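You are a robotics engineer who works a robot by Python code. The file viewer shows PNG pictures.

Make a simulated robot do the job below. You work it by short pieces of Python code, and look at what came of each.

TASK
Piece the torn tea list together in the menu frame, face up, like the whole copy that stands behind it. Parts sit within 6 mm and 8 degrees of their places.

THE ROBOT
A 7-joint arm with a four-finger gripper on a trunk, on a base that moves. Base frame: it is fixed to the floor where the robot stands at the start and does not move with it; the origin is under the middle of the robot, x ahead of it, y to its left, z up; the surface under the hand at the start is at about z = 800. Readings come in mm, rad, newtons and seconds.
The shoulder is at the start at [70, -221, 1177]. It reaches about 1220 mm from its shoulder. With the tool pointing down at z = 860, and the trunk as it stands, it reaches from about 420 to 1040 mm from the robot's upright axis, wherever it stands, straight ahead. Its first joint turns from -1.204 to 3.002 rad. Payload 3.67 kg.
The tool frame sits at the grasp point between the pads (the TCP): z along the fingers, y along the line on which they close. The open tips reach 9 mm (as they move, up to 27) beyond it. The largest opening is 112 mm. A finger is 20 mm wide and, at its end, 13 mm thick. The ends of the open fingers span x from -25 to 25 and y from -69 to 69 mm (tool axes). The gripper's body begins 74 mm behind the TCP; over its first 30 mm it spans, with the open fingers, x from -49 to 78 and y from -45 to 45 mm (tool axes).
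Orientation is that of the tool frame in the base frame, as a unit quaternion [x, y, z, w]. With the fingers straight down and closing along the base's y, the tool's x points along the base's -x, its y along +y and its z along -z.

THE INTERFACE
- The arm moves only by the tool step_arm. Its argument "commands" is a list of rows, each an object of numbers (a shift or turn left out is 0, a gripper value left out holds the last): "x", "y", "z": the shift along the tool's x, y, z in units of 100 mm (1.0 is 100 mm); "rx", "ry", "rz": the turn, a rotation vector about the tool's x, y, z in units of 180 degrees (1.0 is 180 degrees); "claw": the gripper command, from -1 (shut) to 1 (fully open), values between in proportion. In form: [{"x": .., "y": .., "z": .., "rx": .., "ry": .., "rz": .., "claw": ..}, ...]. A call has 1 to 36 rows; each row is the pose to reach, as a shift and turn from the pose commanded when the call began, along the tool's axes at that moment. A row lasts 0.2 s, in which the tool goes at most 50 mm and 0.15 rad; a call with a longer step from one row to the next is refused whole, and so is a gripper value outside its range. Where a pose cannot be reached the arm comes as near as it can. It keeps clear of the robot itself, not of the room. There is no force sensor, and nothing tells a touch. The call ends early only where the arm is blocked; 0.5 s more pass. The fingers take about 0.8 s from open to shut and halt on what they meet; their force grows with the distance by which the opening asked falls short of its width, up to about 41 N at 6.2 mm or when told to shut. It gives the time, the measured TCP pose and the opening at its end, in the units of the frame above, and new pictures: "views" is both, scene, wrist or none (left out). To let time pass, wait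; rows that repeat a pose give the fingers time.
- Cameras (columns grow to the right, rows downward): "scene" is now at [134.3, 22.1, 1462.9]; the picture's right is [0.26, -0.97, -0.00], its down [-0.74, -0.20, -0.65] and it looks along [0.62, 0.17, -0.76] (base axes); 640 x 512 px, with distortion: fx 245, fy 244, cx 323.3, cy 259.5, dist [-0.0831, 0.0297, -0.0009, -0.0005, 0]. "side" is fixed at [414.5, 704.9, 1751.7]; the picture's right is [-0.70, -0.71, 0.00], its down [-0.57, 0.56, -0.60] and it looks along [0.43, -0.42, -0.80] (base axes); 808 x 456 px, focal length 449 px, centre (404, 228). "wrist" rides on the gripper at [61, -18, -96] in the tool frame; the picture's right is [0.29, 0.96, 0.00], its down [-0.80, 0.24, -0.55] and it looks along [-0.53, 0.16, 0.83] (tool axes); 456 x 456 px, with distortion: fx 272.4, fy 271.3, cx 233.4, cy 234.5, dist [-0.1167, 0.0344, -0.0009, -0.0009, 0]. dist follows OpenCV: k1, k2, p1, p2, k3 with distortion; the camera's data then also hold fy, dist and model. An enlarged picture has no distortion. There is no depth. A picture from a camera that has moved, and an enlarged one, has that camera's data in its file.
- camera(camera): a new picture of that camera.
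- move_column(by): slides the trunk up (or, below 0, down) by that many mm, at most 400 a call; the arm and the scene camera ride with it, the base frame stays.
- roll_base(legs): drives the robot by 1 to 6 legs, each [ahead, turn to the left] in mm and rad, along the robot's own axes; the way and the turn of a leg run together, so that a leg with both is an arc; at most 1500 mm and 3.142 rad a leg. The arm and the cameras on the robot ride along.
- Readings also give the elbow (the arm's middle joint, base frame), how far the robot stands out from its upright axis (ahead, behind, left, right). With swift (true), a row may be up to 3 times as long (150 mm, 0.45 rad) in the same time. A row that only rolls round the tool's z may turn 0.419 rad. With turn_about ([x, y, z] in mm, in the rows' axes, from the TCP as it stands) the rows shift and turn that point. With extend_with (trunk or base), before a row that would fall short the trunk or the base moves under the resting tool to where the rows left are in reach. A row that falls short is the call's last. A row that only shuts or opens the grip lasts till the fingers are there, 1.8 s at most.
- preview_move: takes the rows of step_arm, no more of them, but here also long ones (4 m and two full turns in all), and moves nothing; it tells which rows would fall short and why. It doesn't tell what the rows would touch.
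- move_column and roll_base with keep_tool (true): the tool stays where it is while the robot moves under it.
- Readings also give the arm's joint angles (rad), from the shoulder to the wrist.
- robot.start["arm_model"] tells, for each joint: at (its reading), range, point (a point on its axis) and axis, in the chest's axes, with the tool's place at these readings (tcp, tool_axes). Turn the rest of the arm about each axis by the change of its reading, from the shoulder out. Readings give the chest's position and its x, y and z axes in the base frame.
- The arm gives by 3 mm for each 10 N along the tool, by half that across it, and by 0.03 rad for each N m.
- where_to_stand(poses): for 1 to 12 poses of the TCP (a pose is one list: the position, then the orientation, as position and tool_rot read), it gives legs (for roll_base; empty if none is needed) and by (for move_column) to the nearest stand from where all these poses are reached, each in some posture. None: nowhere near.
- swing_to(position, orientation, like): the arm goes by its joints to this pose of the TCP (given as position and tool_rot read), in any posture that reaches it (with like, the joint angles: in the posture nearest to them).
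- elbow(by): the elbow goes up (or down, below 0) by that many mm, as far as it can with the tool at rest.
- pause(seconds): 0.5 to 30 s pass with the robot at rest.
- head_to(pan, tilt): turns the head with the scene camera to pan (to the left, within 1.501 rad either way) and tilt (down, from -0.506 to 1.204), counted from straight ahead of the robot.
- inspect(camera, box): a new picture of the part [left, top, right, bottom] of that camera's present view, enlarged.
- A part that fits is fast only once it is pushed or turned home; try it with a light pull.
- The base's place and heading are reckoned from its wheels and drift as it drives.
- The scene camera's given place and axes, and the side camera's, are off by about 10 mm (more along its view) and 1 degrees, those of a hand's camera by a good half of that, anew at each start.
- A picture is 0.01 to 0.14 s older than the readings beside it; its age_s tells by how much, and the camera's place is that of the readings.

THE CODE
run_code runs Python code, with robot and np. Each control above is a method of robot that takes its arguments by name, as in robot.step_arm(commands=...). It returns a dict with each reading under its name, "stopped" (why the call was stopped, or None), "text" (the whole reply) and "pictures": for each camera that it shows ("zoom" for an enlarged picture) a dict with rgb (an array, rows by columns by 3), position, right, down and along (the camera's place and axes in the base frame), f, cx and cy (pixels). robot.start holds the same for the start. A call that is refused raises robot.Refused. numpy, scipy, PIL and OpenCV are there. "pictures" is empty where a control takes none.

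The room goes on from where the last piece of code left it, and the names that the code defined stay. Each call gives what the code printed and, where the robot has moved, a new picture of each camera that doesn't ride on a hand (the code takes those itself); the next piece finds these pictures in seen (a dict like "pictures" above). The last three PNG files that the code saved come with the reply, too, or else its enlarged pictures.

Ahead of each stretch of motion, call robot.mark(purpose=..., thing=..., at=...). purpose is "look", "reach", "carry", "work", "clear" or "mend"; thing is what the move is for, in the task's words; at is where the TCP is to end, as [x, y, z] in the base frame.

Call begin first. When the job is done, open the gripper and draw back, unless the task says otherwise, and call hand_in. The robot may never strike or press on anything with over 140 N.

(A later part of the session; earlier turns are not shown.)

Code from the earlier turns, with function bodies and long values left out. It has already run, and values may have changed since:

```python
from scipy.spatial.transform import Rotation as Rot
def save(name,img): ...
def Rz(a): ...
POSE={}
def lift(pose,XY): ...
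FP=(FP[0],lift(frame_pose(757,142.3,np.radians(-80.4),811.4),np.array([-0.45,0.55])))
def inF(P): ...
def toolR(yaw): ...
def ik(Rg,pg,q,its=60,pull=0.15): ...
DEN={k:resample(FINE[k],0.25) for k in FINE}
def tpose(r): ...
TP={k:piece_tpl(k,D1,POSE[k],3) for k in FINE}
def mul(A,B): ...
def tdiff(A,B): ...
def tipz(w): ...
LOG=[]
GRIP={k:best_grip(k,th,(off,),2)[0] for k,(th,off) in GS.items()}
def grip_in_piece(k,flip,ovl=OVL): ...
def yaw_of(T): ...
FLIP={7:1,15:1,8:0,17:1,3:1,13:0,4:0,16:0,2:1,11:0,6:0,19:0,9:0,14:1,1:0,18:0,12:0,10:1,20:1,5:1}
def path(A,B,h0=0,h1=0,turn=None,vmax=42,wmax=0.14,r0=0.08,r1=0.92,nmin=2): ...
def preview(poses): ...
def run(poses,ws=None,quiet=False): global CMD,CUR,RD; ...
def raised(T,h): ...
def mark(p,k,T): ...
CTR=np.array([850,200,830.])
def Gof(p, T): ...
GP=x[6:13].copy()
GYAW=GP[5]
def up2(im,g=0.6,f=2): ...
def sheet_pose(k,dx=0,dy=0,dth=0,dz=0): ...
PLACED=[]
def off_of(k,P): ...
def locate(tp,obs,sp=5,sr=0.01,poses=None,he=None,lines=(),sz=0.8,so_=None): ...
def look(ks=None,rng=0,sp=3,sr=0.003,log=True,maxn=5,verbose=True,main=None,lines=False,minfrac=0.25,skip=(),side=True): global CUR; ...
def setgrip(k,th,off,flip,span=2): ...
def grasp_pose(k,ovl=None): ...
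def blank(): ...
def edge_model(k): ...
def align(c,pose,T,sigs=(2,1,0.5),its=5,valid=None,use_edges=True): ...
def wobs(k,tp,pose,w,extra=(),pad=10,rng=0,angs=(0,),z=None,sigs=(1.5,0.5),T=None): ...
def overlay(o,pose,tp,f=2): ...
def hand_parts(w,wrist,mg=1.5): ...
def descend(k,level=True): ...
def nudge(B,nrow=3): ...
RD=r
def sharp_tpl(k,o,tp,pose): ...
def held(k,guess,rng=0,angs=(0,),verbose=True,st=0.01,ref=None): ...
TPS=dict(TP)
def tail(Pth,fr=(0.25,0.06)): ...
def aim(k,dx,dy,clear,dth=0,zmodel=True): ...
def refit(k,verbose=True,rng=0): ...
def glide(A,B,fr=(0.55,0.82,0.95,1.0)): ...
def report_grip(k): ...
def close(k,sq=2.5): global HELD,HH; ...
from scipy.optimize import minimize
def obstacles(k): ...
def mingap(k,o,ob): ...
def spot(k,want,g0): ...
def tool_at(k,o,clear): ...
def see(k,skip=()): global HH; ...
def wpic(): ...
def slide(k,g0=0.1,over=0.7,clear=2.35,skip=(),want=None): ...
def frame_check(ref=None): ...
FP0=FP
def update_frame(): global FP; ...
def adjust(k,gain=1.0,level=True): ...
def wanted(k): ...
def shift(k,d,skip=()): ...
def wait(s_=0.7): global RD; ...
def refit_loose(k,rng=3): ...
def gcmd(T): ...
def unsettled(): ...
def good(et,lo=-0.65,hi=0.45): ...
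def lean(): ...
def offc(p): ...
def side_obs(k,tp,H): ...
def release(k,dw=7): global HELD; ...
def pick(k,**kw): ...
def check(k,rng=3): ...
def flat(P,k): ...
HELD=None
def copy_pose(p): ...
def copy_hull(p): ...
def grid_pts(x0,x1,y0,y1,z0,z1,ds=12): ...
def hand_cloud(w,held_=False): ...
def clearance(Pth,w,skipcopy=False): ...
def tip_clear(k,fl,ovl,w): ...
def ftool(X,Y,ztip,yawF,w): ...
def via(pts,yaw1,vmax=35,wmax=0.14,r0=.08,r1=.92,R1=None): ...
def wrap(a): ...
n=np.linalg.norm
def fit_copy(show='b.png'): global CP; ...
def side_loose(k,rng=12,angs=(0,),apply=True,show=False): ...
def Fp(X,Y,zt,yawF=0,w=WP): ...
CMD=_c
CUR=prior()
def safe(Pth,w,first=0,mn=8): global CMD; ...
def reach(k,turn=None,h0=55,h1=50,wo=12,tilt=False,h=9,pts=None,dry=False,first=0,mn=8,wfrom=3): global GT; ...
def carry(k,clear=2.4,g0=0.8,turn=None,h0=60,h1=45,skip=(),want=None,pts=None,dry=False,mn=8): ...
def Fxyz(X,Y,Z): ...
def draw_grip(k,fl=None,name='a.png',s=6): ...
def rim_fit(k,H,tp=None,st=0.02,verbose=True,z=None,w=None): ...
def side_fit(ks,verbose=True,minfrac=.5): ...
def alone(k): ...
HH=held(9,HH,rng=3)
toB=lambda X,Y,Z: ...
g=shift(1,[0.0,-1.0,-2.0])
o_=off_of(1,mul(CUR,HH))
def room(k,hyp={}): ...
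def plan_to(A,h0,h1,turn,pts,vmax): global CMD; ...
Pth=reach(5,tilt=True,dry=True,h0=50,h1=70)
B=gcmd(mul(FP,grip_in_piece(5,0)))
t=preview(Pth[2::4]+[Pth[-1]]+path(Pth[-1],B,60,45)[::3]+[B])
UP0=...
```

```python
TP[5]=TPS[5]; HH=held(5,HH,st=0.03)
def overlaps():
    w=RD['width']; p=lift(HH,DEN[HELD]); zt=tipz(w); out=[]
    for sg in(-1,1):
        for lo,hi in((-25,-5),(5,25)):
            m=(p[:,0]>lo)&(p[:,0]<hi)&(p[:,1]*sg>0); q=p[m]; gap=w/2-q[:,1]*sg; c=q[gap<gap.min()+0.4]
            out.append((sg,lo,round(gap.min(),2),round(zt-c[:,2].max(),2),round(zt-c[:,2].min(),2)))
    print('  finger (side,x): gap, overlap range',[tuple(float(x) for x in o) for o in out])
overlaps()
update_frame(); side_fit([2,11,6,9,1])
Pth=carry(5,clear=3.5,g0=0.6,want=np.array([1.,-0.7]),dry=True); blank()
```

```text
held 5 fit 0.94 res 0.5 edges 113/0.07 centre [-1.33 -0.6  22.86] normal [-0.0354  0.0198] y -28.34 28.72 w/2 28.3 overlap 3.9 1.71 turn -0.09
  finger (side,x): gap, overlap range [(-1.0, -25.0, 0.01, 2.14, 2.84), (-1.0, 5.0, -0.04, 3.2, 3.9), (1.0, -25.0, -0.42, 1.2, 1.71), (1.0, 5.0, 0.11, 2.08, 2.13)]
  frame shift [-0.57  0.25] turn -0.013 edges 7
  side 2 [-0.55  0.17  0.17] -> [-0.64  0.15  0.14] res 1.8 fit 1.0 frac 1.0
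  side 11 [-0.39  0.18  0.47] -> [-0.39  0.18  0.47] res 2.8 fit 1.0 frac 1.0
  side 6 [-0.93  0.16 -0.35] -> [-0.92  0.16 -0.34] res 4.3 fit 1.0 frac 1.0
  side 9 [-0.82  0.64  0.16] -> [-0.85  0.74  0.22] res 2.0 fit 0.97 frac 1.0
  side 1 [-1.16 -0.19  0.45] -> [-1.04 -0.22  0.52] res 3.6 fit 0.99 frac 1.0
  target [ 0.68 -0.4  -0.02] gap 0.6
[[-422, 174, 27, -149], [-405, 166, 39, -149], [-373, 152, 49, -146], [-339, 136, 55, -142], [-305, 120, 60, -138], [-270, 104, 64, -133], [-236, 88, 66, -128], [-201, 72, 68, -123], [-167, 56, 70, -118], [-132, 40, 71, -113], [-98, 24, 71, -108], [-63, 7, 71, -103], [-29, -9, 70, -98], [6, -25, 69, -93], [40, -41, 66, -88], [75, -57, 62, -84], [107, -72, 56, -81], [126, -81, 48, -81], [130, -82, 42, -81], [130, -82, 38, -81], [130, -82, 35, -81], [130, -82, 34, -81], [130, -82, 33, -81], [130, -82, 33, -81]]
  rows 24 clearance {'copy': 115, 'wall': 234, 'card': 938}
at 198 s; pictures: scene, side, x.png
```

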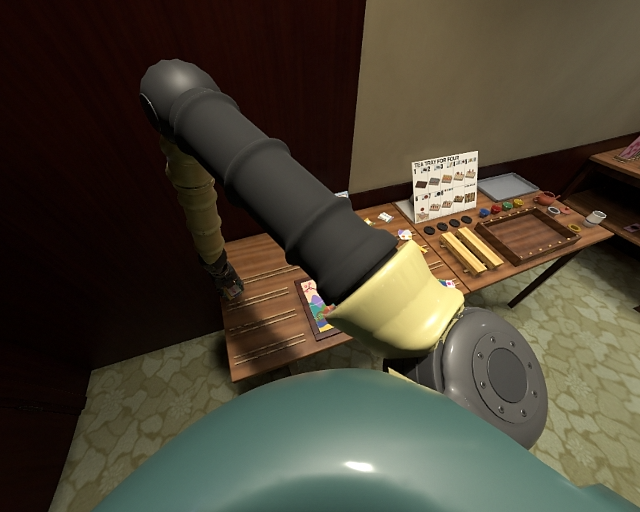

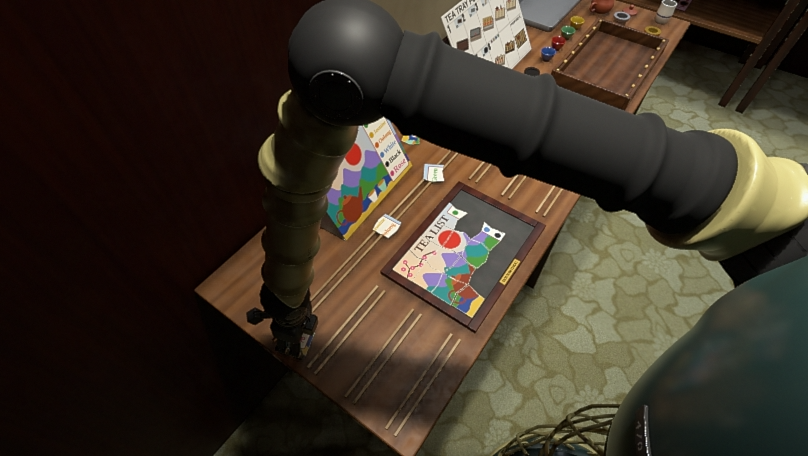

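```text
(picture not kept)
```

```python
o=carry(5,clear=3.5,g0=0.7,want=np.array([1.,-0.7])); overlaps(); wpic()
```

```text
target [ 0.57 -0.31 -0.01] gap 0.7
  rows 24 clearance {'copy': 115, 'wall': 234, 'card': 938}
rows 24 t 202.9 stopped None w 56.6 read-cmd [-1.8  0.5 -0.6] [ 0.0026  0.0031 -0.0038] q [1.723, 0.222, -0.777, 2.224, 2.021, -0.84, -0.595] chest z 1347.7
held 5 fit 0.97 res 1.3 edges 115/0.07 centre [-1.28 -0.56 22.92] normal [-0.0341  0.0197] y -28.3 28.74 w/2 28.3 overlap 2.18 1.66 turn 0.13
  side 0.98 0.41 res 3.6 moved [-0.05 -0.01 -0.03]
look [(1, 0.99, 0.98, 2.4)] [('Rout', 12, -0.1), ('Rin', 8, -0.01), ('Rout', 3, 0.04), ('Bin', 11, 0.36), ('Bout', 11, -0.03), ('Bout', 2, -0.01)]
  corr [ 0.65 -1.36 -0.64] sd [0.04 0.07 0.07] off cmd [-1.4   0.62 -0.64] [ 0.001  -0.0006 -0.0011]
  piece off [ 0.07 -0.41  5.37 -0.24] gaps {'R': 1.22, 'B': 0.49, 1: 3.38} tips above faces 3.0 3.02 bottom -0.17 3.02
  finger (side,x): gap, overlap range [(-1.0, -25.0, -0.0, 2.1, 2.77), (-1.0, 5.0, 0.05, 3.12, 3.8), (1.0, -25.0, -0.44, 1.16, 1.66), (1.0, 5.0, 0.06, 2.01, 2.06)]
at 203 s; pictures: scene, side, w.png
```

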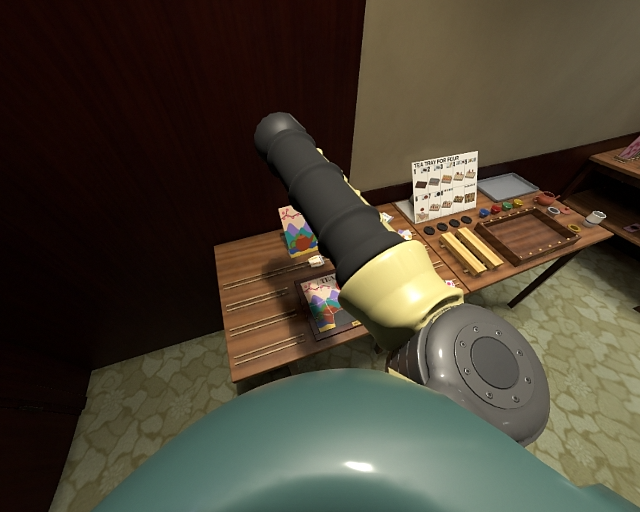

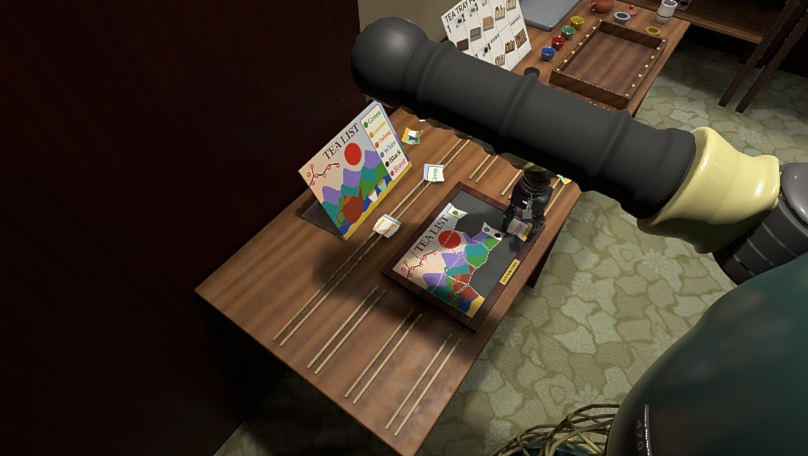

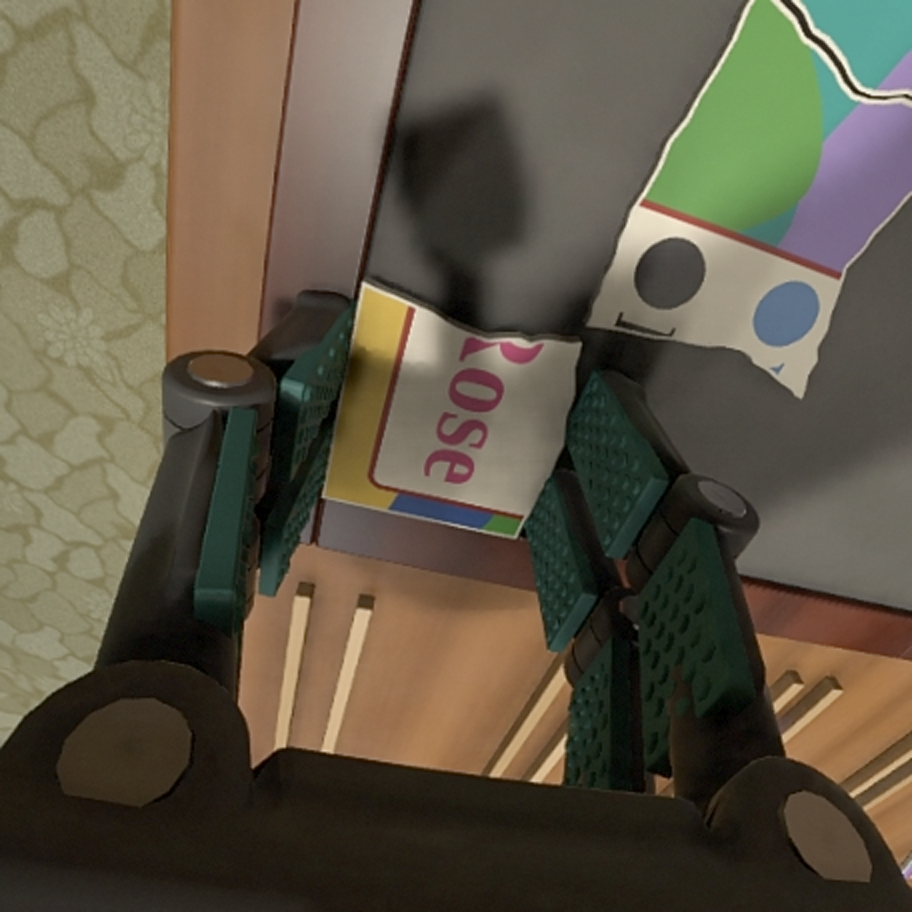

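```python
g=shift(5,[0.55,0.15,0.1])
if min(g['R'],g['B'])>0.25:
    release(5,dw=6); P=check(5); print(flat(P,5))
else: wpic()
```

```text
rows 3 t 203.6 stopped None w 56.6 read-cmd [-2.   0.9 -0.6] [ 0.0026  0.0031 -0.0038] q [1.723, 0.223, -0.777, 2.224, 2.019, -0.84, -0.593] chest z 1347.6
held 5 fit 0.97 res 1.3 edges 114/0.07 centre [-1.29 -0.55 22.91] normal [-0.034   0.0196] y -28.29 28.75 w/2 28.3 overlap 2.19 1.67 turn -0.0
  side 0.98 0.42 res 4.1 moved [-0.06 -0.   -0.04]
look [(1, 0.99, 0.98, 2.4)] [('Rout', 12, -0.11), ('Rin', 7, -0.02), ('Rout', 4, 0.05), ('Bin', 11, 0.38), ('Bout', 10, -0.02), ('Bout', 2, -0.04)]
  corr [-0.09  0.41 -0.73] sd [0.04 0.07 0.07] off cmd [-1.49  1.04 -0.73] [ 0.0011 -0.     -0.0015]
  piece off [ 0.2  -0.28  5.4  -0.26] gaps {'R': 1.08, 'B': 0.61, 1: 3.42} tips above faces 2.99 3.05 bottom -0.17 3.06
rows 1 t 204.2 stopped None w 62.7 read-cmd [-1.1  1.   0.6] [ 0.0041  0.0018 -0.0038] q [1.723, 0.223, -0.777, 2.222, 2.018, -0.838, -0.592] chest z 1347.6
placed 5 fit 0.98 side 0.98 off [ 0.33 -0.28 -0.02 -0.41] face z -0.16 0.11 gaps {'R': 0.84, 'B': 0.54, 1: 3.52}
True
at 204 s; pictures: scene, side, w.png
```

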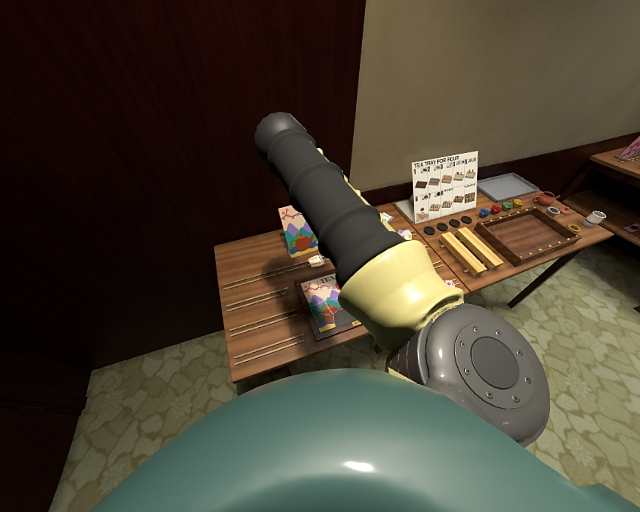

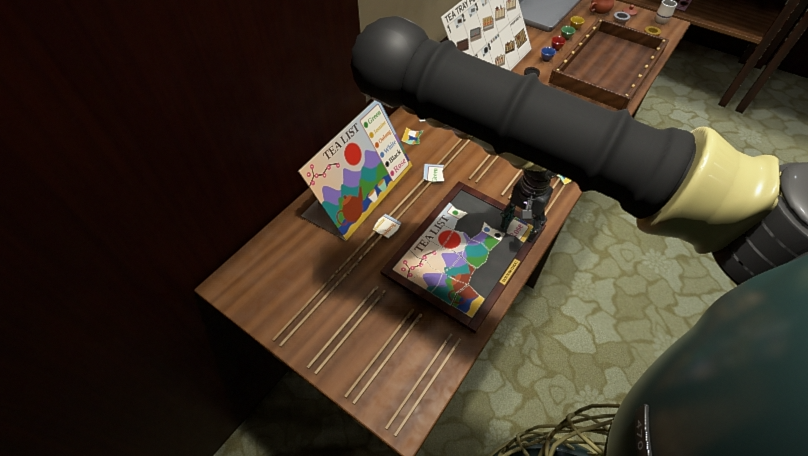

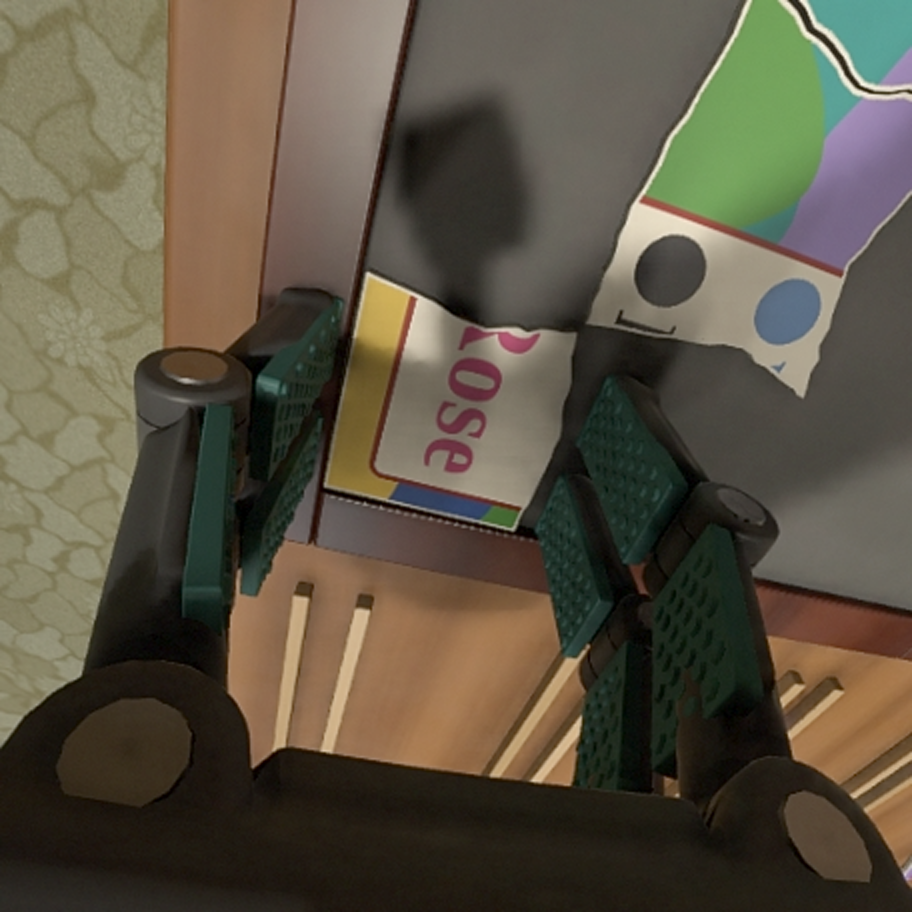

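```python
print(RD['text'])
bx,by,bh=RD['robot x, y, heading']; print('base in frame',inF(np.array([[bx,by,811.]])), np.degrees(bh)-np.degrees(np.arctan2(FP0[0][1,1],FP0[0][0,1])))
print('GP',GP,'GYAW',GYAW,'CTR',CTR)
def robot_xy(P,b):
    return (np.atleast_2d(P)[:,:2]-b[:2])@Rz(b[2])[:2,:2]
REST=[16,19,14,18,12,10,20]
for k in REST:
    print(k,robot_xy(grasp_pose(k)[1],np.array([bx,by,bh])).round(),robot_xy(mul(FP,grip_in_piece(k,FLIP[k]))[1],np.array([bx,by,bh])).round())
print('shoulder',np.array(RD['chest position']),RD['chest axes'])
```

```text
time: 204.2
position: [702.0, 4.4, 843.4]
tool_rot: [0.647, 0.763, 0.001, -0.002]
width: 62.7
joint angles: [1.723, 0.223, -0.777, 2.222, 2.018, -0.838, -0.592]
elbow: [817.7, 331.2, 1397.2]
joints allow a turn about the tool's z of: [4.887, -3.142]
trunk travel left (down, up): [-796.0, 44.0]
robot x, y, heading: [140.4, 342.0, 0.559]
stands out: [664.0, 280.0, 300.0, 647.0]
chest position: [143.7, 338.2, 1347.6]
chest axes: [[0.8488, 0.5287, -0.0002], [-0.5287, 0.8488, 0.0006], [0.0005, -0.0004, 1.0]]
head pan, tilt: [-0.752, 0.867]
base in frame [[-297.68188276 -575.99865552   -0.4       ]] 22.518340747813024
GP [-3.76497587 -3.33434743  1.37209045 -0.0009117   0.0007775  -0.0064781   0.00025115] GYAW -0.006478101408662075 CTR [850. 200. 830.]
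16 [[ 364. -905.]] [[ 365. -406.]]
19 [[ 644. -886.]] [[ 343. -456.]]
14 [[ 461. -948.]] [[ 419. -566.]]
18 [[ 170. -820.]] [[ 314. -522.]]
12 [[ 549. -743.]] [[ 443. -653.]]
10 [[ 624. -516.]] [[ 387. -623.]]
20 [[ 611. -991.]] [[ 344. -601.]]
shoulder [ 143.7  338.2 1347.6] [[0.8488, 0.5287, -0.0002], [-0.5287, 0.8488, 0.0006], [0.0005, -0.0004, 1.0]]
at 204 s; pictures: none, as the robot has not moved
```

```python
q_now=np.array(RD['joint angles'])
targets=[]
for k in REST:
    targets+=[(k,'pick',gcmd(grasp_pose(k))),(k,'put',gcmd(mul(FP,grip_in_piece(k,FLIP[k]))))]
def leg_end(b,d,th):
    if abs(th)<1e-6: return np.array([b[0]+d*np.cos(b[2]),b[1]+d*np.sin(b[2]),b[2]])
    r=d/th; return np.array([b[0]+r*(np.sin(b[2]+th)-np.sin(b[2])),b[1]-r*(np.cos(b[2]+th)-np.cos(b[2])),b[2]+th])
b0=np.array([bx,by,bh])
def evalstand(b,h,verbose=False):
    R=Rz(-b[2]); worst=9; ymin=0; out=[]
    for k,nm,T in targets:
        p=R@(T[1]-np.array([b[0]+1,b[1]-4,1177.6+h])); q,e,m=ik(R@T[0],p,np.array([1.9,0.3,-0.5,1.7,1.0,-0.5,0.]),its=80)
        dist=n(p+[0,0,221.5]-np.array([69.8,-221,0])); out.append((k,nm,p[:2].round(),round(dist),round(e,1),m.min().round(2),q.round(2)))
        worst=min(worst,m.min() if e<2 else -e/100); ymin=min(ymin,p[1])
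    if verbose:
        for o in out: print(o)
    return round(worst,2),round(ymin),max(o[3] for o in out),min(o[3] for o in out)
for d in (0,25):
    for th in (-23,-27,-31):
        for h in (40,100,170):
            b=leg_end(b0,d,np.radians(th)); print(d,th,h,inF(np.array([[b[0],b[1],811.]]))[0,:2].round(),evalstand(b,h))
```

```text
0 -23 40 [-298. -576.] (np.float64(-0.06), -685, 1007, 460)
0 -23 100 [-298. -576.] (np.float64(-0.22), -685, 1019, 484)
0 -23 170 [-298. -576.] (np.float64(-0.41), -685, 1037, 520)
0 -27 40 [-298. -576.] (np.float64(-0.21), -648, 1019, 474)
0 -27 100 [-298. -576.] (np.float64(-0.34), -648, 1031, 498)
0 -27 170 [-298. -576.] (np.float64(-0.53), -648, 1049, 533)
0 -31 40 [-298. -576.] (np.float64(-0.34), -609, 1032, 489)
0 -31 100 [-298. -576.] (np.float64(-0.47), -609, 1043, 512)
0 -31 170 [-298. -576.] (np.float64(-0.65), -609, 1061, 547)
25 -23 40 [-302. -552.] (np.float64(0.12), -690, 988, 437)
25 -23 100 [-302. -552.] (np.float64(0.18), -690, 1000, 463)
25 -23 170 [-302. -552.] (np.float64(-0.21), -690, 1019, 501)
25 -27 40 [-302. -552.] (np.float64(0.16), -654, 999, 452)
25 -27 100 [-302. -552.] (np.float64(-0.19), -654, 1011, 477)
25 -27 170 [-302. -552.] (np.float64(-0.33), -654, 1030, 513)
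25 -31 40 [-301. -551.] (np.float64(-0.19), -616, 1011, 466)
25 -31 100 [-301. -551.] (np.float64(-0.26), -616, 1023, 491)
25 -31 170 [-301. -551.] (np.float64(-0.45), -616, 1041, 526)
at 204 s; pictures: none, as the robot has not moved
```

```python
print(robot.start['stands out'])
poses=[list(map(float,np.r_[T[1],Rot.from_matrix(T[0]).as_quat()])) for k,nm,T in targets if nm=='pick' or k in(16,12,18)]
print(robot.where_to_stand(poses=poses)['text'])
th0=np.arctan2(FP0[0][1,1],FP0[0][0,1])
def stand(X,Y,hd): p=toB(X,Y,0); return np.array([p[0],p[1],th0+np.radians(hd)])
for X,Y,hd in [(-230,-550,4),(-230,-550,10),(-250,-545,6),(-200,-550,12),(-270,-540,3)]:
    for h in (70,110,170): print(X,Y,hd,h,evalstand(stand(X,Y,hd),h))
r=robot.camera(camera='scene'); save('a.png',up2(r['pictures']['scene']['rgb']))
```

```text
[795.0, 280.0, 300.0, 577.0]
legs: [[0.0, -1.571], [225.0, 0.0], [0.0, 1.571]]
by: 0.0
-230 -550 4 70 (np.float64(0.11), -676, 948, 432)
-230 -550 4 110 (np.float64(0.16), -676, 958, 451)
-230 -550 4 170 (np.float64(0.23), -676, 975, 485)
-230 -550 10 70 (np.float64(0.07), -757, 933, 412)
-230 -550 10 110 (np.float64(0.11), -757, 943, 433)
-230 -550 10 170 (np.float64(0.19), -757, 960, 468)
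-250 -545 6 70 (np.float64(0.09), -720, 947, 421)
-250 -545 6 110 (np.float64(0.13), -720, 956, 441)
-250 -545 6 170 (np.float64(0.21), -720, 973, 476)
-200 -550 12 70 (np.float64(0.06), -755, 916, 406)
-200 -550 12 110 (np.float64(0.1), -755, 926, 427)
-200 -550 12 170 (np.float64(0.18), -755, 943, 462)
-270 -540 3 70 (np.float64(0.1), -703, 959, 427)
-270 -540 3 110 (np.float64(0.15), -703, 969, 447)
-270 -540 3 170 (np.float64(0.22), -703, 985, 481)
at 204 s; pictures: scene, side, a.png
```

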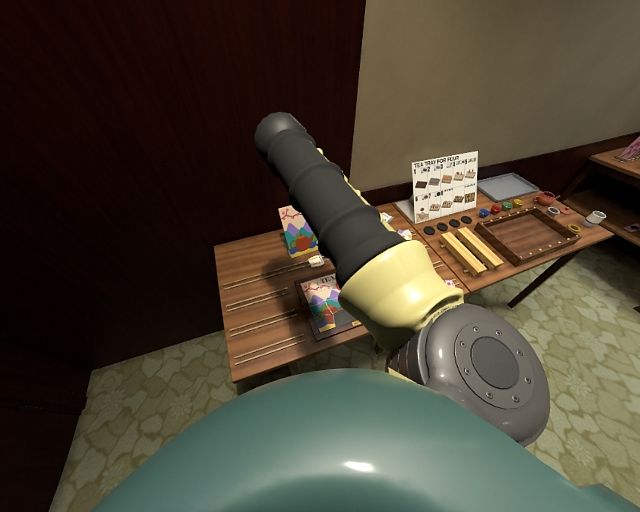

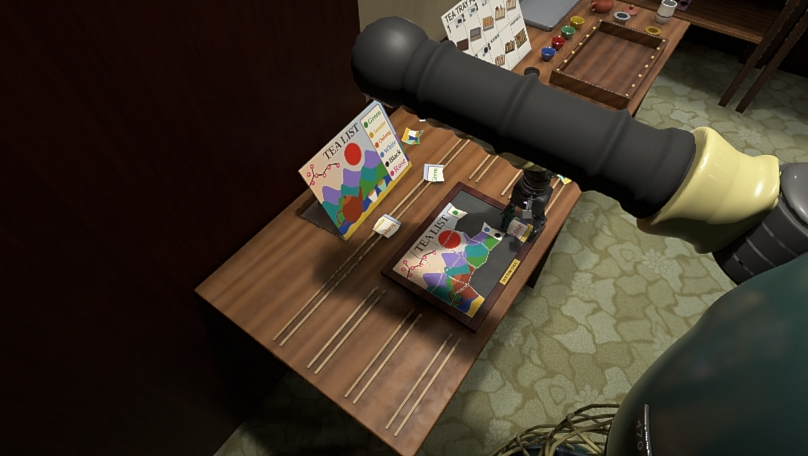

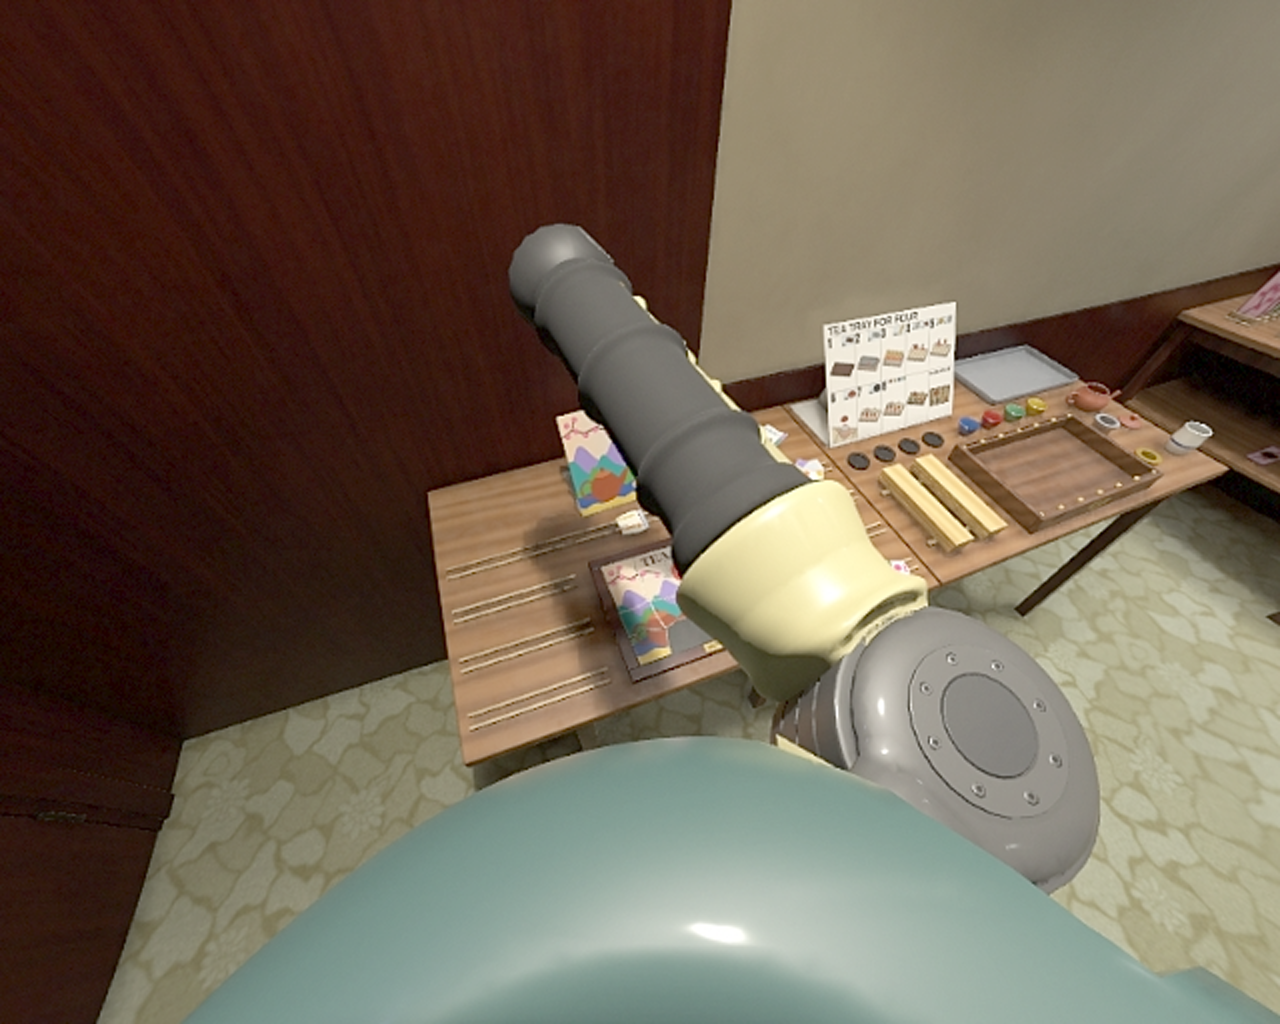

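```python
goal=stand(-212,-548,5)
print(evalstand(goal,170,True))
def chain(x):
    b=b0
    for d,th in x.reshape(-1,2): b=leg_end(b,d*100,th)
    return b
cost=lambda x:sum(np.hypot(d*100/250,th/0.6) for d,th in x.reshape(-1,2))
r_=minimize(cost,np.array([-1.5,0,.8,-.9,.8,.6]),constraints=dict(type='eq',fun=lambda x:(chain(x)-goal)*[.01,.01,1]),method='SLSQP')
legs=[[round(float(d*100),1),round(float(th),3)] for d,th in r_.x.reshape(-1,2)]; print(legs,r_.fun)
hp=robot_xy(CMD[1],b0)[0]; b=b0
for d,th in legs:
    for f_ in(.33,.67,1):
        bb=leg_end(b,d*f_,th*f_); h_=bb[:2]+Rz(bb[2])[:2,:2]@hp
        print(inF(np.array([[bb[0],bb[1],811.]]))[0,:2].round(),round(np.degrees(bb[2]-th0)),'hand',inF(np.array([[h_[0],h_[1],811.]]))[0,:2].round())
    b=leg_end(b,d,th)
```

```text
(16, 'pick', array([ 608., -659.]), 753, np.float64(0.0), np.float64(0.92), array([ 1.98,  0.55, -0.35,  1.59,  0.35, -0.36, -1.22]))
(16, 'put', array([ 456., -184.]), 486, np.float64(0.0), np.float64(0.24), array([1.83, 0.53, 0.44, 2.28, 0.98, 0.7 , 0.4 ]))
(19, 'pick', array([ 868., -555.]), 916, np.float64(0.0), np.float64(0.44), array([ 1.55,  0.04, -0.81,  0.98,  1.1 , -0.95,  3.55]))
(19, 'put', array([ 450., -238.]), 481, np.float64(0.0), np.float64(0.22), array([1.87, 0.64, 0.36, 2.29, 0.95, 0.67, 0.32]))
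(14, 'pick', array([ 714., -670.]), 839, np.float64(0.0), np.float64(0.64), array([ 1.72,  0.23, -0.66,  1.31,  1.02, -0.74,  0.79]))
(14, 'put', array([ 556., -319.]), 578, np.float64(0.0), np.float64(0.45), array([ 2.02,  0.23, -0.05,  2.06,  0.71,  0.08, -0.86]))
(18, 'pick', array([ 397., -638.]), 608, np.float64(0.0), np.float64(0.53), array([ 2.2 ,  0.79, -0.49,  1.99,  0.61, -0.01, -1.01]))
(18, 'put', array([ 443., -310.]), 485, np.float64(0.0), np.float64(0.23), array([ 1.99,  0.47,  0.05,  2.28,  0.63,  0.4 , -0.89]))
(12, 'pick', array([ 734., -449.]), 761, np.float64(0.0), np.float64(0.49), array([ 1.89,  0.09, -0.35,  1.57,  0.77, -0.45,  0.2 ]))
(12, 'put', array([ 606., -395.]), 635, np.float64(0.0), np.float64(0.54), array([ 1.99,  0.14, -0.24,  1.92,  1.15, -0.18,  0.28]))
(10, 'pick', array([ 736., -209.]), 727, np.float64(0.0), np.float64(0.32), array([ 1.95, -0.08, -0.06,  1.67,  0.3 , -0.29, -0.19]))
(10, 'put', array([ 543., -384.]), 581, np.float64(0.0), np.float64(0.46), array([ 2.03,  0.33, -0.12,  2.05,  0.64,  0.06, -0.92]))
(20, 'pick', array([ 869., -665.]), 963, np.float64(0.0), np.float64(0.67), array([ 1.52,  0.3 , -0.61,  0.71,  0.79, -0.97,  0.38]))
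(20, 'put', array([ 495., -376.]), 541, np.float64(0.0), np.float64(0.36), array([ 2.04,  0.42, -0.09,  2.15,  0.62,  0.19, -0.95]))
(np.float64(0.22), -670, 963, 481)
[[-221.0, 0.079], [13.8, -0.527], [215.2, 0.143]] 2.6675980492697864
[-269. -643.] 24 hand [ 145. -133.]
[-237. -711.] 26 hand [ 162. -190.]
[-205. -777.] 27 hand [ 181. -245.]
[-207. -772.] 17 hand [ 265. -316.]
[-208. -768.] 7 hand [ 338. -403.]
[-208. -763.] -3 hand [ 393. -498.]
[-206. -692.] 0 hand [ 382. -399.]
[-207. -619.] 2 hand [ 366. -298.]
[-211. -548.] 5 hand [ 346. -200.]
at 204 s; pictures: none, as the robot has not moved
```

```python
r_=minimize(cost,np.array([-1.,0,.6,-1.0,.8,.7]),constraints=dict(type='eq',fun=lambda x:(chain(x)-goal)*[.01,.01,1]),method='SLSQP',bounds=[(-1,0),(-2,2),(0,3),(-2,2),(0,3),(-2,2)])
legs=[[round(float(d*100),1),round(float(th),3)] for d,th in r_.x.reshape(-1,2)]; print(legs,r_.fun)
b=b0
for d,th in legs:
    for f_ in(.33,.67,1):
        bb=leg_end(b,d*f_,th*f_); h_=bb[:2]+Rz(bb[2])[:2,:2]@hp
        print(inF(np.array([[bb[0],bb[1],811.]]))[0,:2].round(),round(np.degrees(bb[2]-th0)),'hand',inF(np.array([[h_[0],h_[1],811.]]))[0,:2].round())
    b=leg_end(b,d,th)
```

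```text
[[-100.0, 0.0], [0.0, -1.242], [134.2, 0.936]] 4.12058348606507
[-285. -606.] 23 hand [ 142. -107.]
[-272. -638.] 23 hand [ 155. -139.]
[-259. -668.] 23 hand [ 167. -169.]
[-259. -668.] -1 hand [ 331. -381.]
[-259. -668.] -25 hand [ 397. -648.]
[-259. -668.] -49 hand [ 351. -911.]
[-231. -634.] -31 hand [ 424. -680.]
[-214. -592.] -13 hand [ 422. -431.]
[-211. -548.] 5 hand [ 346. -201.]
at 204 s; pictures: none, as the robot has not moved
```

```python
UP0=0
setgrip(14,1,0,1)
T14=gcmd(grasp_pose(14))
Hv=(Rz(np.radians(-8))@CMD[0],Fxyz(150,-45,100))
Pth=path(CMD,Hv,45,0); safe(Pth,RD['width'])
robot.mark(purpose='clear',thing='torn piece of the tea list',at=[float(x) for x in Hv[1]])
run(Pth)
look(rng=4,lines=True); CUR_A=CUR; RD_A=RD
mark('reach',14,T14)
r=robot.roll_base(legs=legs,keep_tool=True); print(r['text']); RD=r
```

```text
14 th 0.8 off 0 w 69.9 stab 37 cover 23 [-14.  19.] [-25.  23.] yaw -101 -> 10 rim clearance 45.2 59.2
  rows 5 clearance {'copy': 285, 'wall': 467, 'card': 1000000000}
rows 5 t 205.6 stopped None w 62.7 read-cmd [-0.4 -0.7  0.4] [0.0028 0.     0.0056] q [1.873, 0.227, -0.878, 2.208, 1.798, -0.794, -0.325] chest z 1348.6
look [(5, 0.98, 0.82, 2.6), (1, 0.98, 0.76, 3.3), (9, 0.99, 0.73, 2.7)] [('Rout', 12, 0.0), ('Rin', 7, -0.09), ('Rout', 9, -0.04), ('Rin', 12, -0.08), ('Rout', 5, -0.05), ('Rin', 3, -0.04), ('Rout', 3, -0.08), ('Tin', 12, 0.18), ('Bin', 7, 1.07), ('Bout', 11, -0.05), ('Bout', 11, 0.01)]
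  corr [-0.1  -0.19 -0.68] sd [0.07 0.1  0.07] off cmd [-1.1   0.38 -0.68] [ 0.0018 -0.0034  0.0053]
time: 214.5
position: [745.7, -7.4, 908.9]
tool_rot: [0.697, 0.717, -0.001, -0.001]
width: 62.7
joint angles: [2.04, -0.419, -0.3, 1.759, 1.033, -0.538, 0.642]
elbow: [560.0, 179.8, 1533.1]
trunk travel left (down, up): [-796.0, 44.0]
robot x, y, heading: [57.4, 289.2, -0.168]
stands out: [798.0, 280.0, 300.0, 310.0]
chest position: [59.1, 286.6, 1349.2]
chest axes: [[0.9852, -0.1713, -0.0002], [0.1713, 0.9852, 0.0002], [0.0002, -0.0002, 1.0]]
head pan, tilt: [-0.752, 0.867]
cut short: leg 2
at 214 s; pictures: scene, side, 1195_zoom.png, 1196_zoom.png, 1197_zoom.png
```

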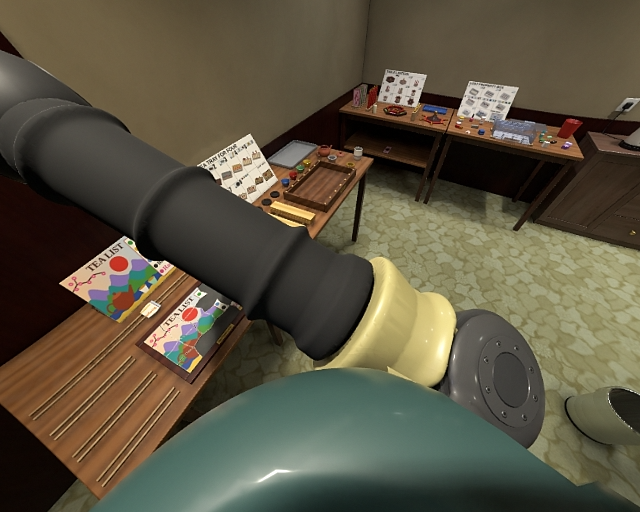

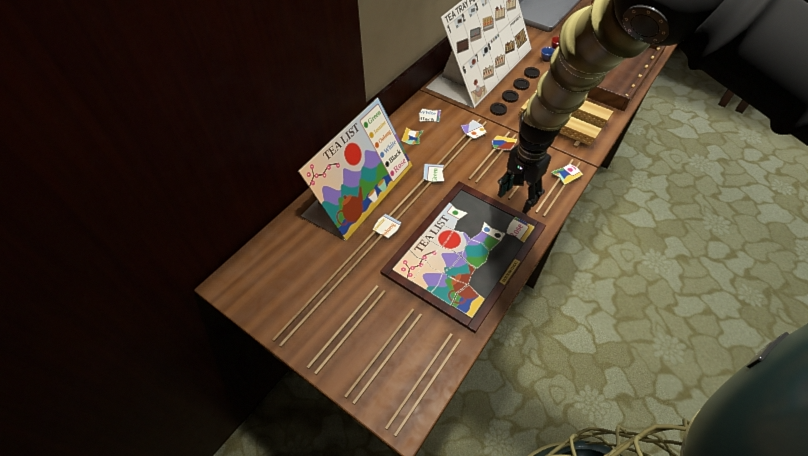

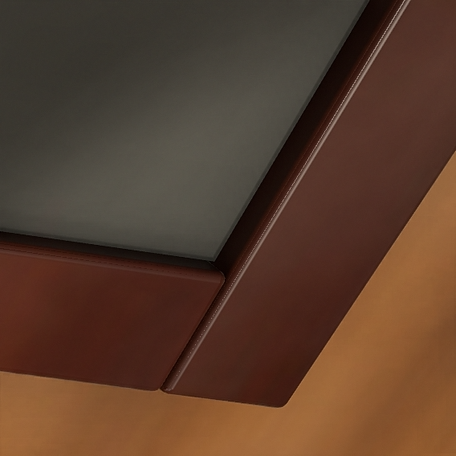

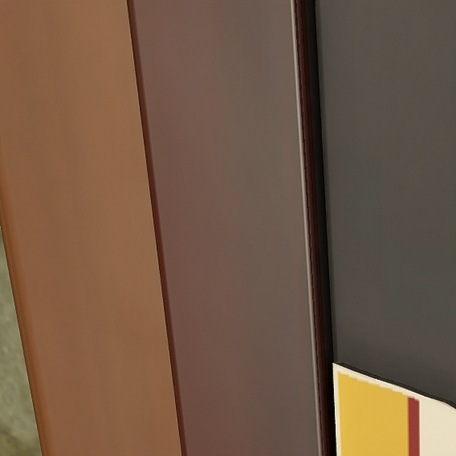

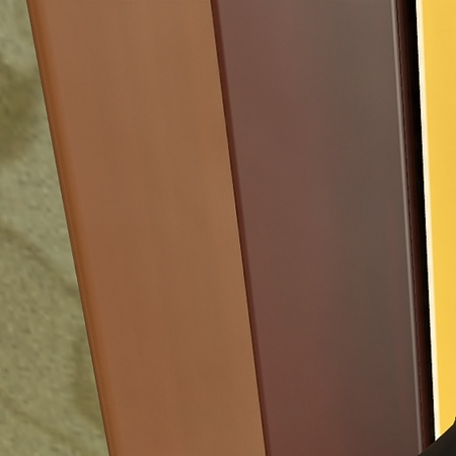

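```python
b1=np.array(RD['robot x, y, heading']); print(inF(np.array([[b1[0],b1[1],811.]])),np.degrees(b1[2]-th0))
e=leg_end(leg_end(b1,112,0),18,np.radians(5)+th0-b1[2]); print(inF(np.array([[e[0],e[1],811.]])),evalstand(e,170))
r=robot.roll_base(legs=[[112.,0.]]); RD=r; print(r['stopped'],r['robot x, y, heading'],inF(np.array(r['position'])[None]),r.get('cut short'))
b1=np.array(RD['robot x, y, heading'])
r=robot.roll_base(legs=[[18.,float(np.radians(5)+th0-b1[2])]],keep_tool=True); RD=r; print(r['text'])
b1=np.array(RD['robot x, y, heading']); print(inF(np.array([[b1[0],b1[1],811.]])),np.degrees(b1[2]-th0),inF(np.array(r['position'])[None]))
wpic()
```

```text
[[-259.30013561 -666.57283223   -0.4       ]] -19.135690958197827
[[-220.41548443 -543.02110759   -0.4       ]] (np.float64(0.21), -679, 962, 476)
None [165.7, 267.4, -0.17] [[182.39020163  67.00454337  98.5       ]] None
time: 221.9
position: [854.8, -27.7, 910.4]
tool_rot: [0.698, 0.716, -0.002, -0.003]
width: 62.7
joint angles: [2.147, 0.208, -0.34, 2.014, 0.911, -0.22, 0.538]
elbow: [769.0, 62.5, 1595.3]
trunk travel left (down, up): [-796.0, 44.0]
robot x, y, heading: [185.8, 268.5, 0.252]
stands out: [634.0, 280.0, 300.0, 514.0]
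chest position: [186.5, 266.8, 1347.8]
chest axes: [[0.9687, 0.2482, -0.0003], [-0.2482, 0.9687, 0.0007], [0.0005, -0.0006, 1.0]]
head pan, tilt: [-0.752, 0.867]
[[-217.69846667 -543.34803301   -0.4       ]] 4.92853643729675 [[184.82367384  67.61134894  99.        ]]
at 222 s; pictures: scene, side, w.png
```

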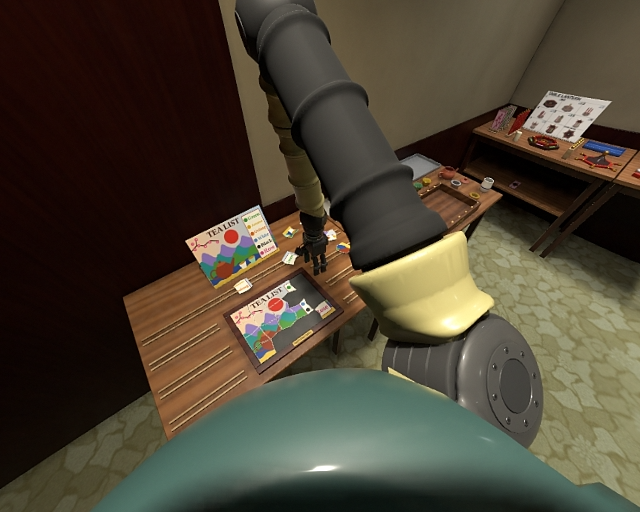

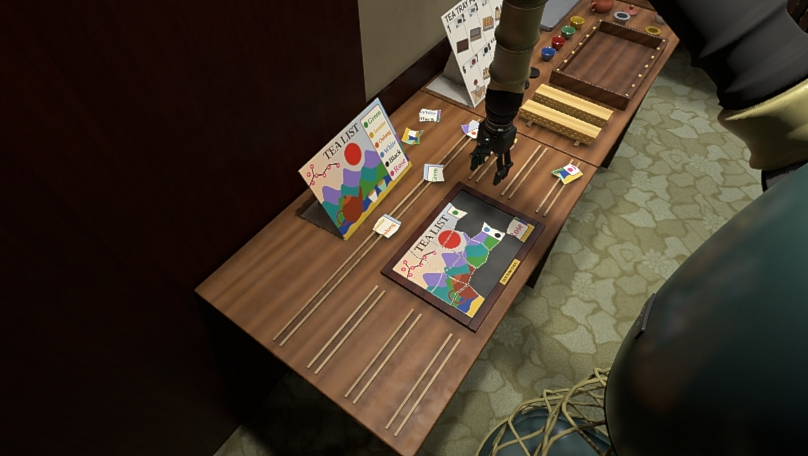

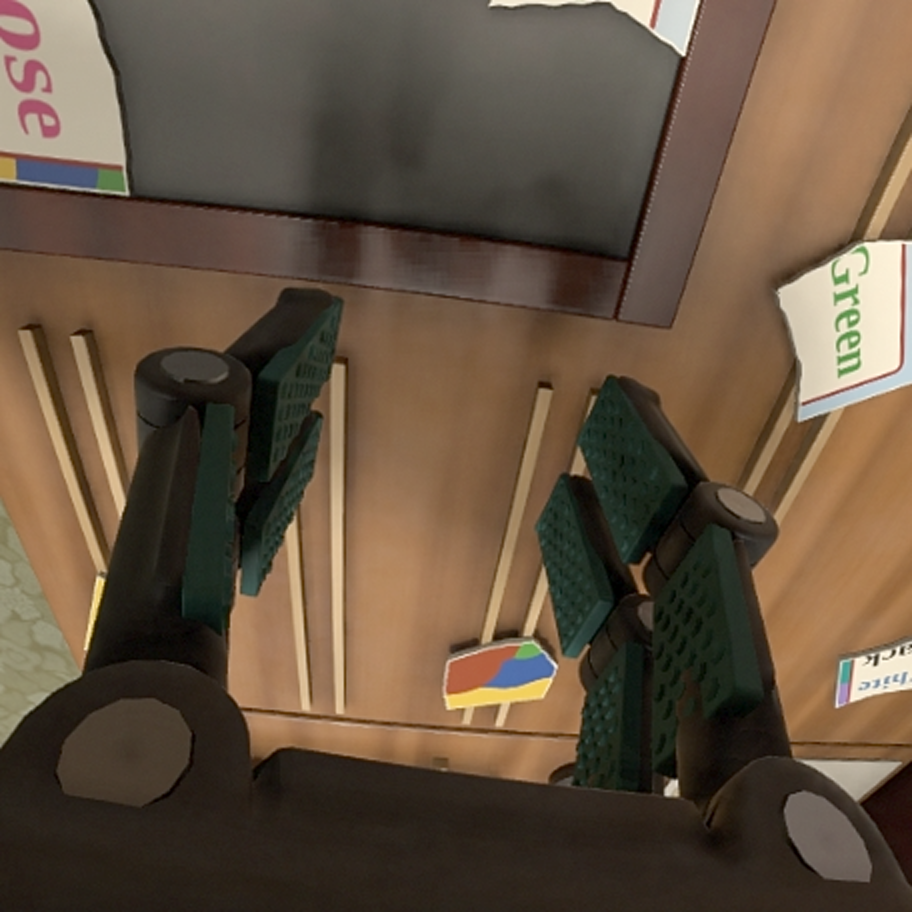

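```python
GP_A=GP.copy()
Trd=tpose(RD); CMD=(toolR(yaw_of(Trd)),Trd[1].copy()); print('reading tilt',tdiff(Trd,CMD)[3:].round(4))
CUR=Gof(GP,CMD)
o12=wobs(12,CUR,POSE[12],RD['width'],pad=25,rng=20,angs=(-2,0,2)); print(o12['fit'],o12['frac'])
est,_=locate(CUR,[o12],20,0.005); print(tdiff(est,CUR).round(4)); CUR=est
obs=look(main=12,rng=4,lines=True,sp=10,sr=0.008,maxn=6)
print(lean())
```

```text
reading tilt [0.0013 0.0071 0.    ]
0.96298248796132 0.9995743287491814
[-3.1544 -8.165  -1.4948  0.0014  0.0084 -0.0092]
look [(12, 0.96, 1.0, 2.1), (16, 0.99, 0.9, 5.5), (20, 0.95, 0.75, 2.8)] [('Rout', 12, -0.03), ('Rin', 10, 0.7), ('Rout', 9, -0.06), ('Rin', 8, -0.06), ('Rout', 4, -0.05), ('Rin', 12, -0.01), ('Rout', 12, -0.1), ('Rin', 5, -0.01), ('Rout', 6, -0.21), ('Tin', 7, -0.03), ('Tout', 12, 0.0), ('Tin', 6, -0.06), ('Tout', 6, -0.05)]
  corr [-0.19 -0.1  -1.97] sd [0.05 0.04 0.08] off cmd [-3.34 -8.26 -1.97] [ 0.0026  0.0059 -0.0095]
('lean', array([ 0.0005, -0.0006]), 'chest', [186.5, 266.8, 1347.8])
at 222 s; pictures: 1213_zoom.png, 1214_zoom.png, 1215_zoom.png
```

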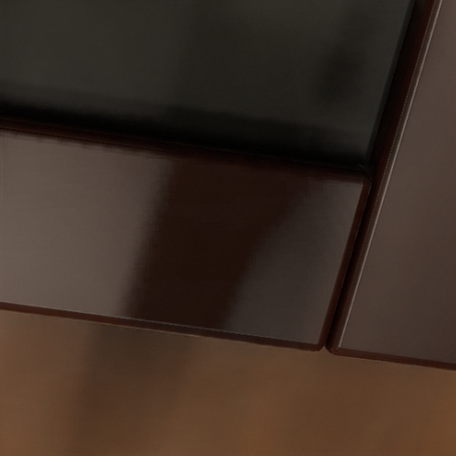

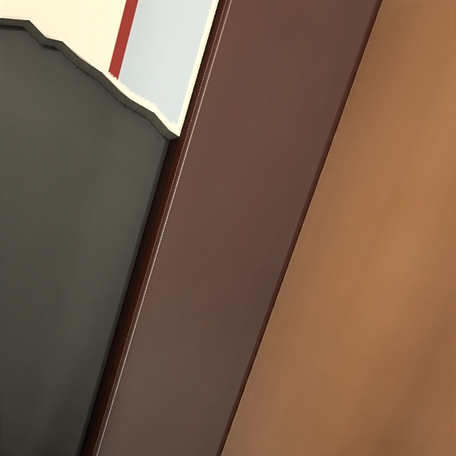

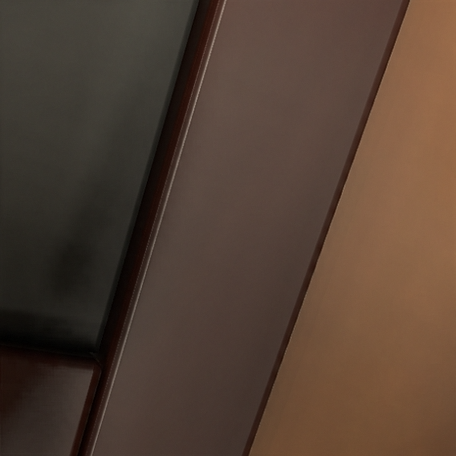

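```python
GP=GP_A.copy(); GP[5]+=-0.0095; GYAW=GP[5]
GP[:3]+=CUR[1]-offc(CUR[1])-Gof(GP,CMD)[1]; GP[2]+=0.5
print(GP,tdiff(CUR,Gof(GP,CMD)).round(4)); LOGB=len(LOG)
OVL=1.75
Pth=reach(14,h0=0,h1=55,dry=True)
B=gcmd(mul(FP,grip_in_piece(14,1)))
t=preview(Pth[2::4]+[Pth[-1]]+path(Pth[-1],B,60,45)[::3]+[B]); print(t)
if 'every row' in t:
    et=reach(14,h0=0,h1=55,wfrom=0)
    wait(0.8); LOG.pop(); look(main=14,rng=3,maxn=3,minfrac=.45); et=report_grip(14); print(lean())
    alone(14); wpic()
```

```text
[ -3.74111062 -11.77610983   0.04687092  -0.0009117    0.0007775   -0.0159781    0.00025115] [-1.2     0.2    -0.65    0.0026  0.0059  0.    ]
[[200, 63, 97, -89], [218, 76, 93, -89], [246, 97, 88, -90], [275, 120, 84, -92], [305, 142, 80, -94], [334, 164, 75, -96], [363, 186, 68, -99], [389, 206, 54, -101], [400, 214, 38, -101], [401, 215, 30, -101], [401, 215, 26, -101], [401, 215, 24, -101], [401, 215, 22, -101], [401, 215, 21, -101], [401, 215, 21, -101]]
  rows 15 clearance {'copy': 116, 'wall': 197, 'card': 34}
every row is in reach
  rows 15 clearance {'copy': 116, 'wall': 197, 'card': 34}
rows 15 t 225.2 stopped None w 81.8 read-cmd [-0.4  0.7 -2.8] [-0.0008  0.0072  0.001 ] q [1.768, 0.295, -0.56, 1.304, 0.848, -0.681, 0.871] chest z 1345.7
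look [(14, 0.94, 1.0, 2.1)] []
  corr [ 0.01 -0.68 -2.06] sd [0.07 0.1  0.17] off cmd [-1.7  -0.22 -2.06] [ 0.0047 -0.0009  0.0035]
  to grip, tool axes [ 0.52  0.41 -1.91] rot [-0.0024  0.0011 -0.0035]
look [(14, 0.94, 1.0, 2.1)] []
  corr [-0.5   0.09 -2.71] sd [0.07 0.11 0.17] off cmd [-2.2  -0.14 -2.71] [ 0.0046 -0.0009  0.0035]
  to grip, tool axes [ 0.53  0.91 -2.55] rot [-0.0024  0.0011 -0.0035]
('lean', array([ 0.0005, -0.0006]), 'chest', [185.8, 267.5, 1345.7])
piece alone [ 0.01  -0.02  -0.087 -0.004  0.002 -0.001] in hand [ 0.46 -0.43 18.96] [0.0072 0.0014] overlap 4.22
at 226 s; pictures: scene, side, w.png
```

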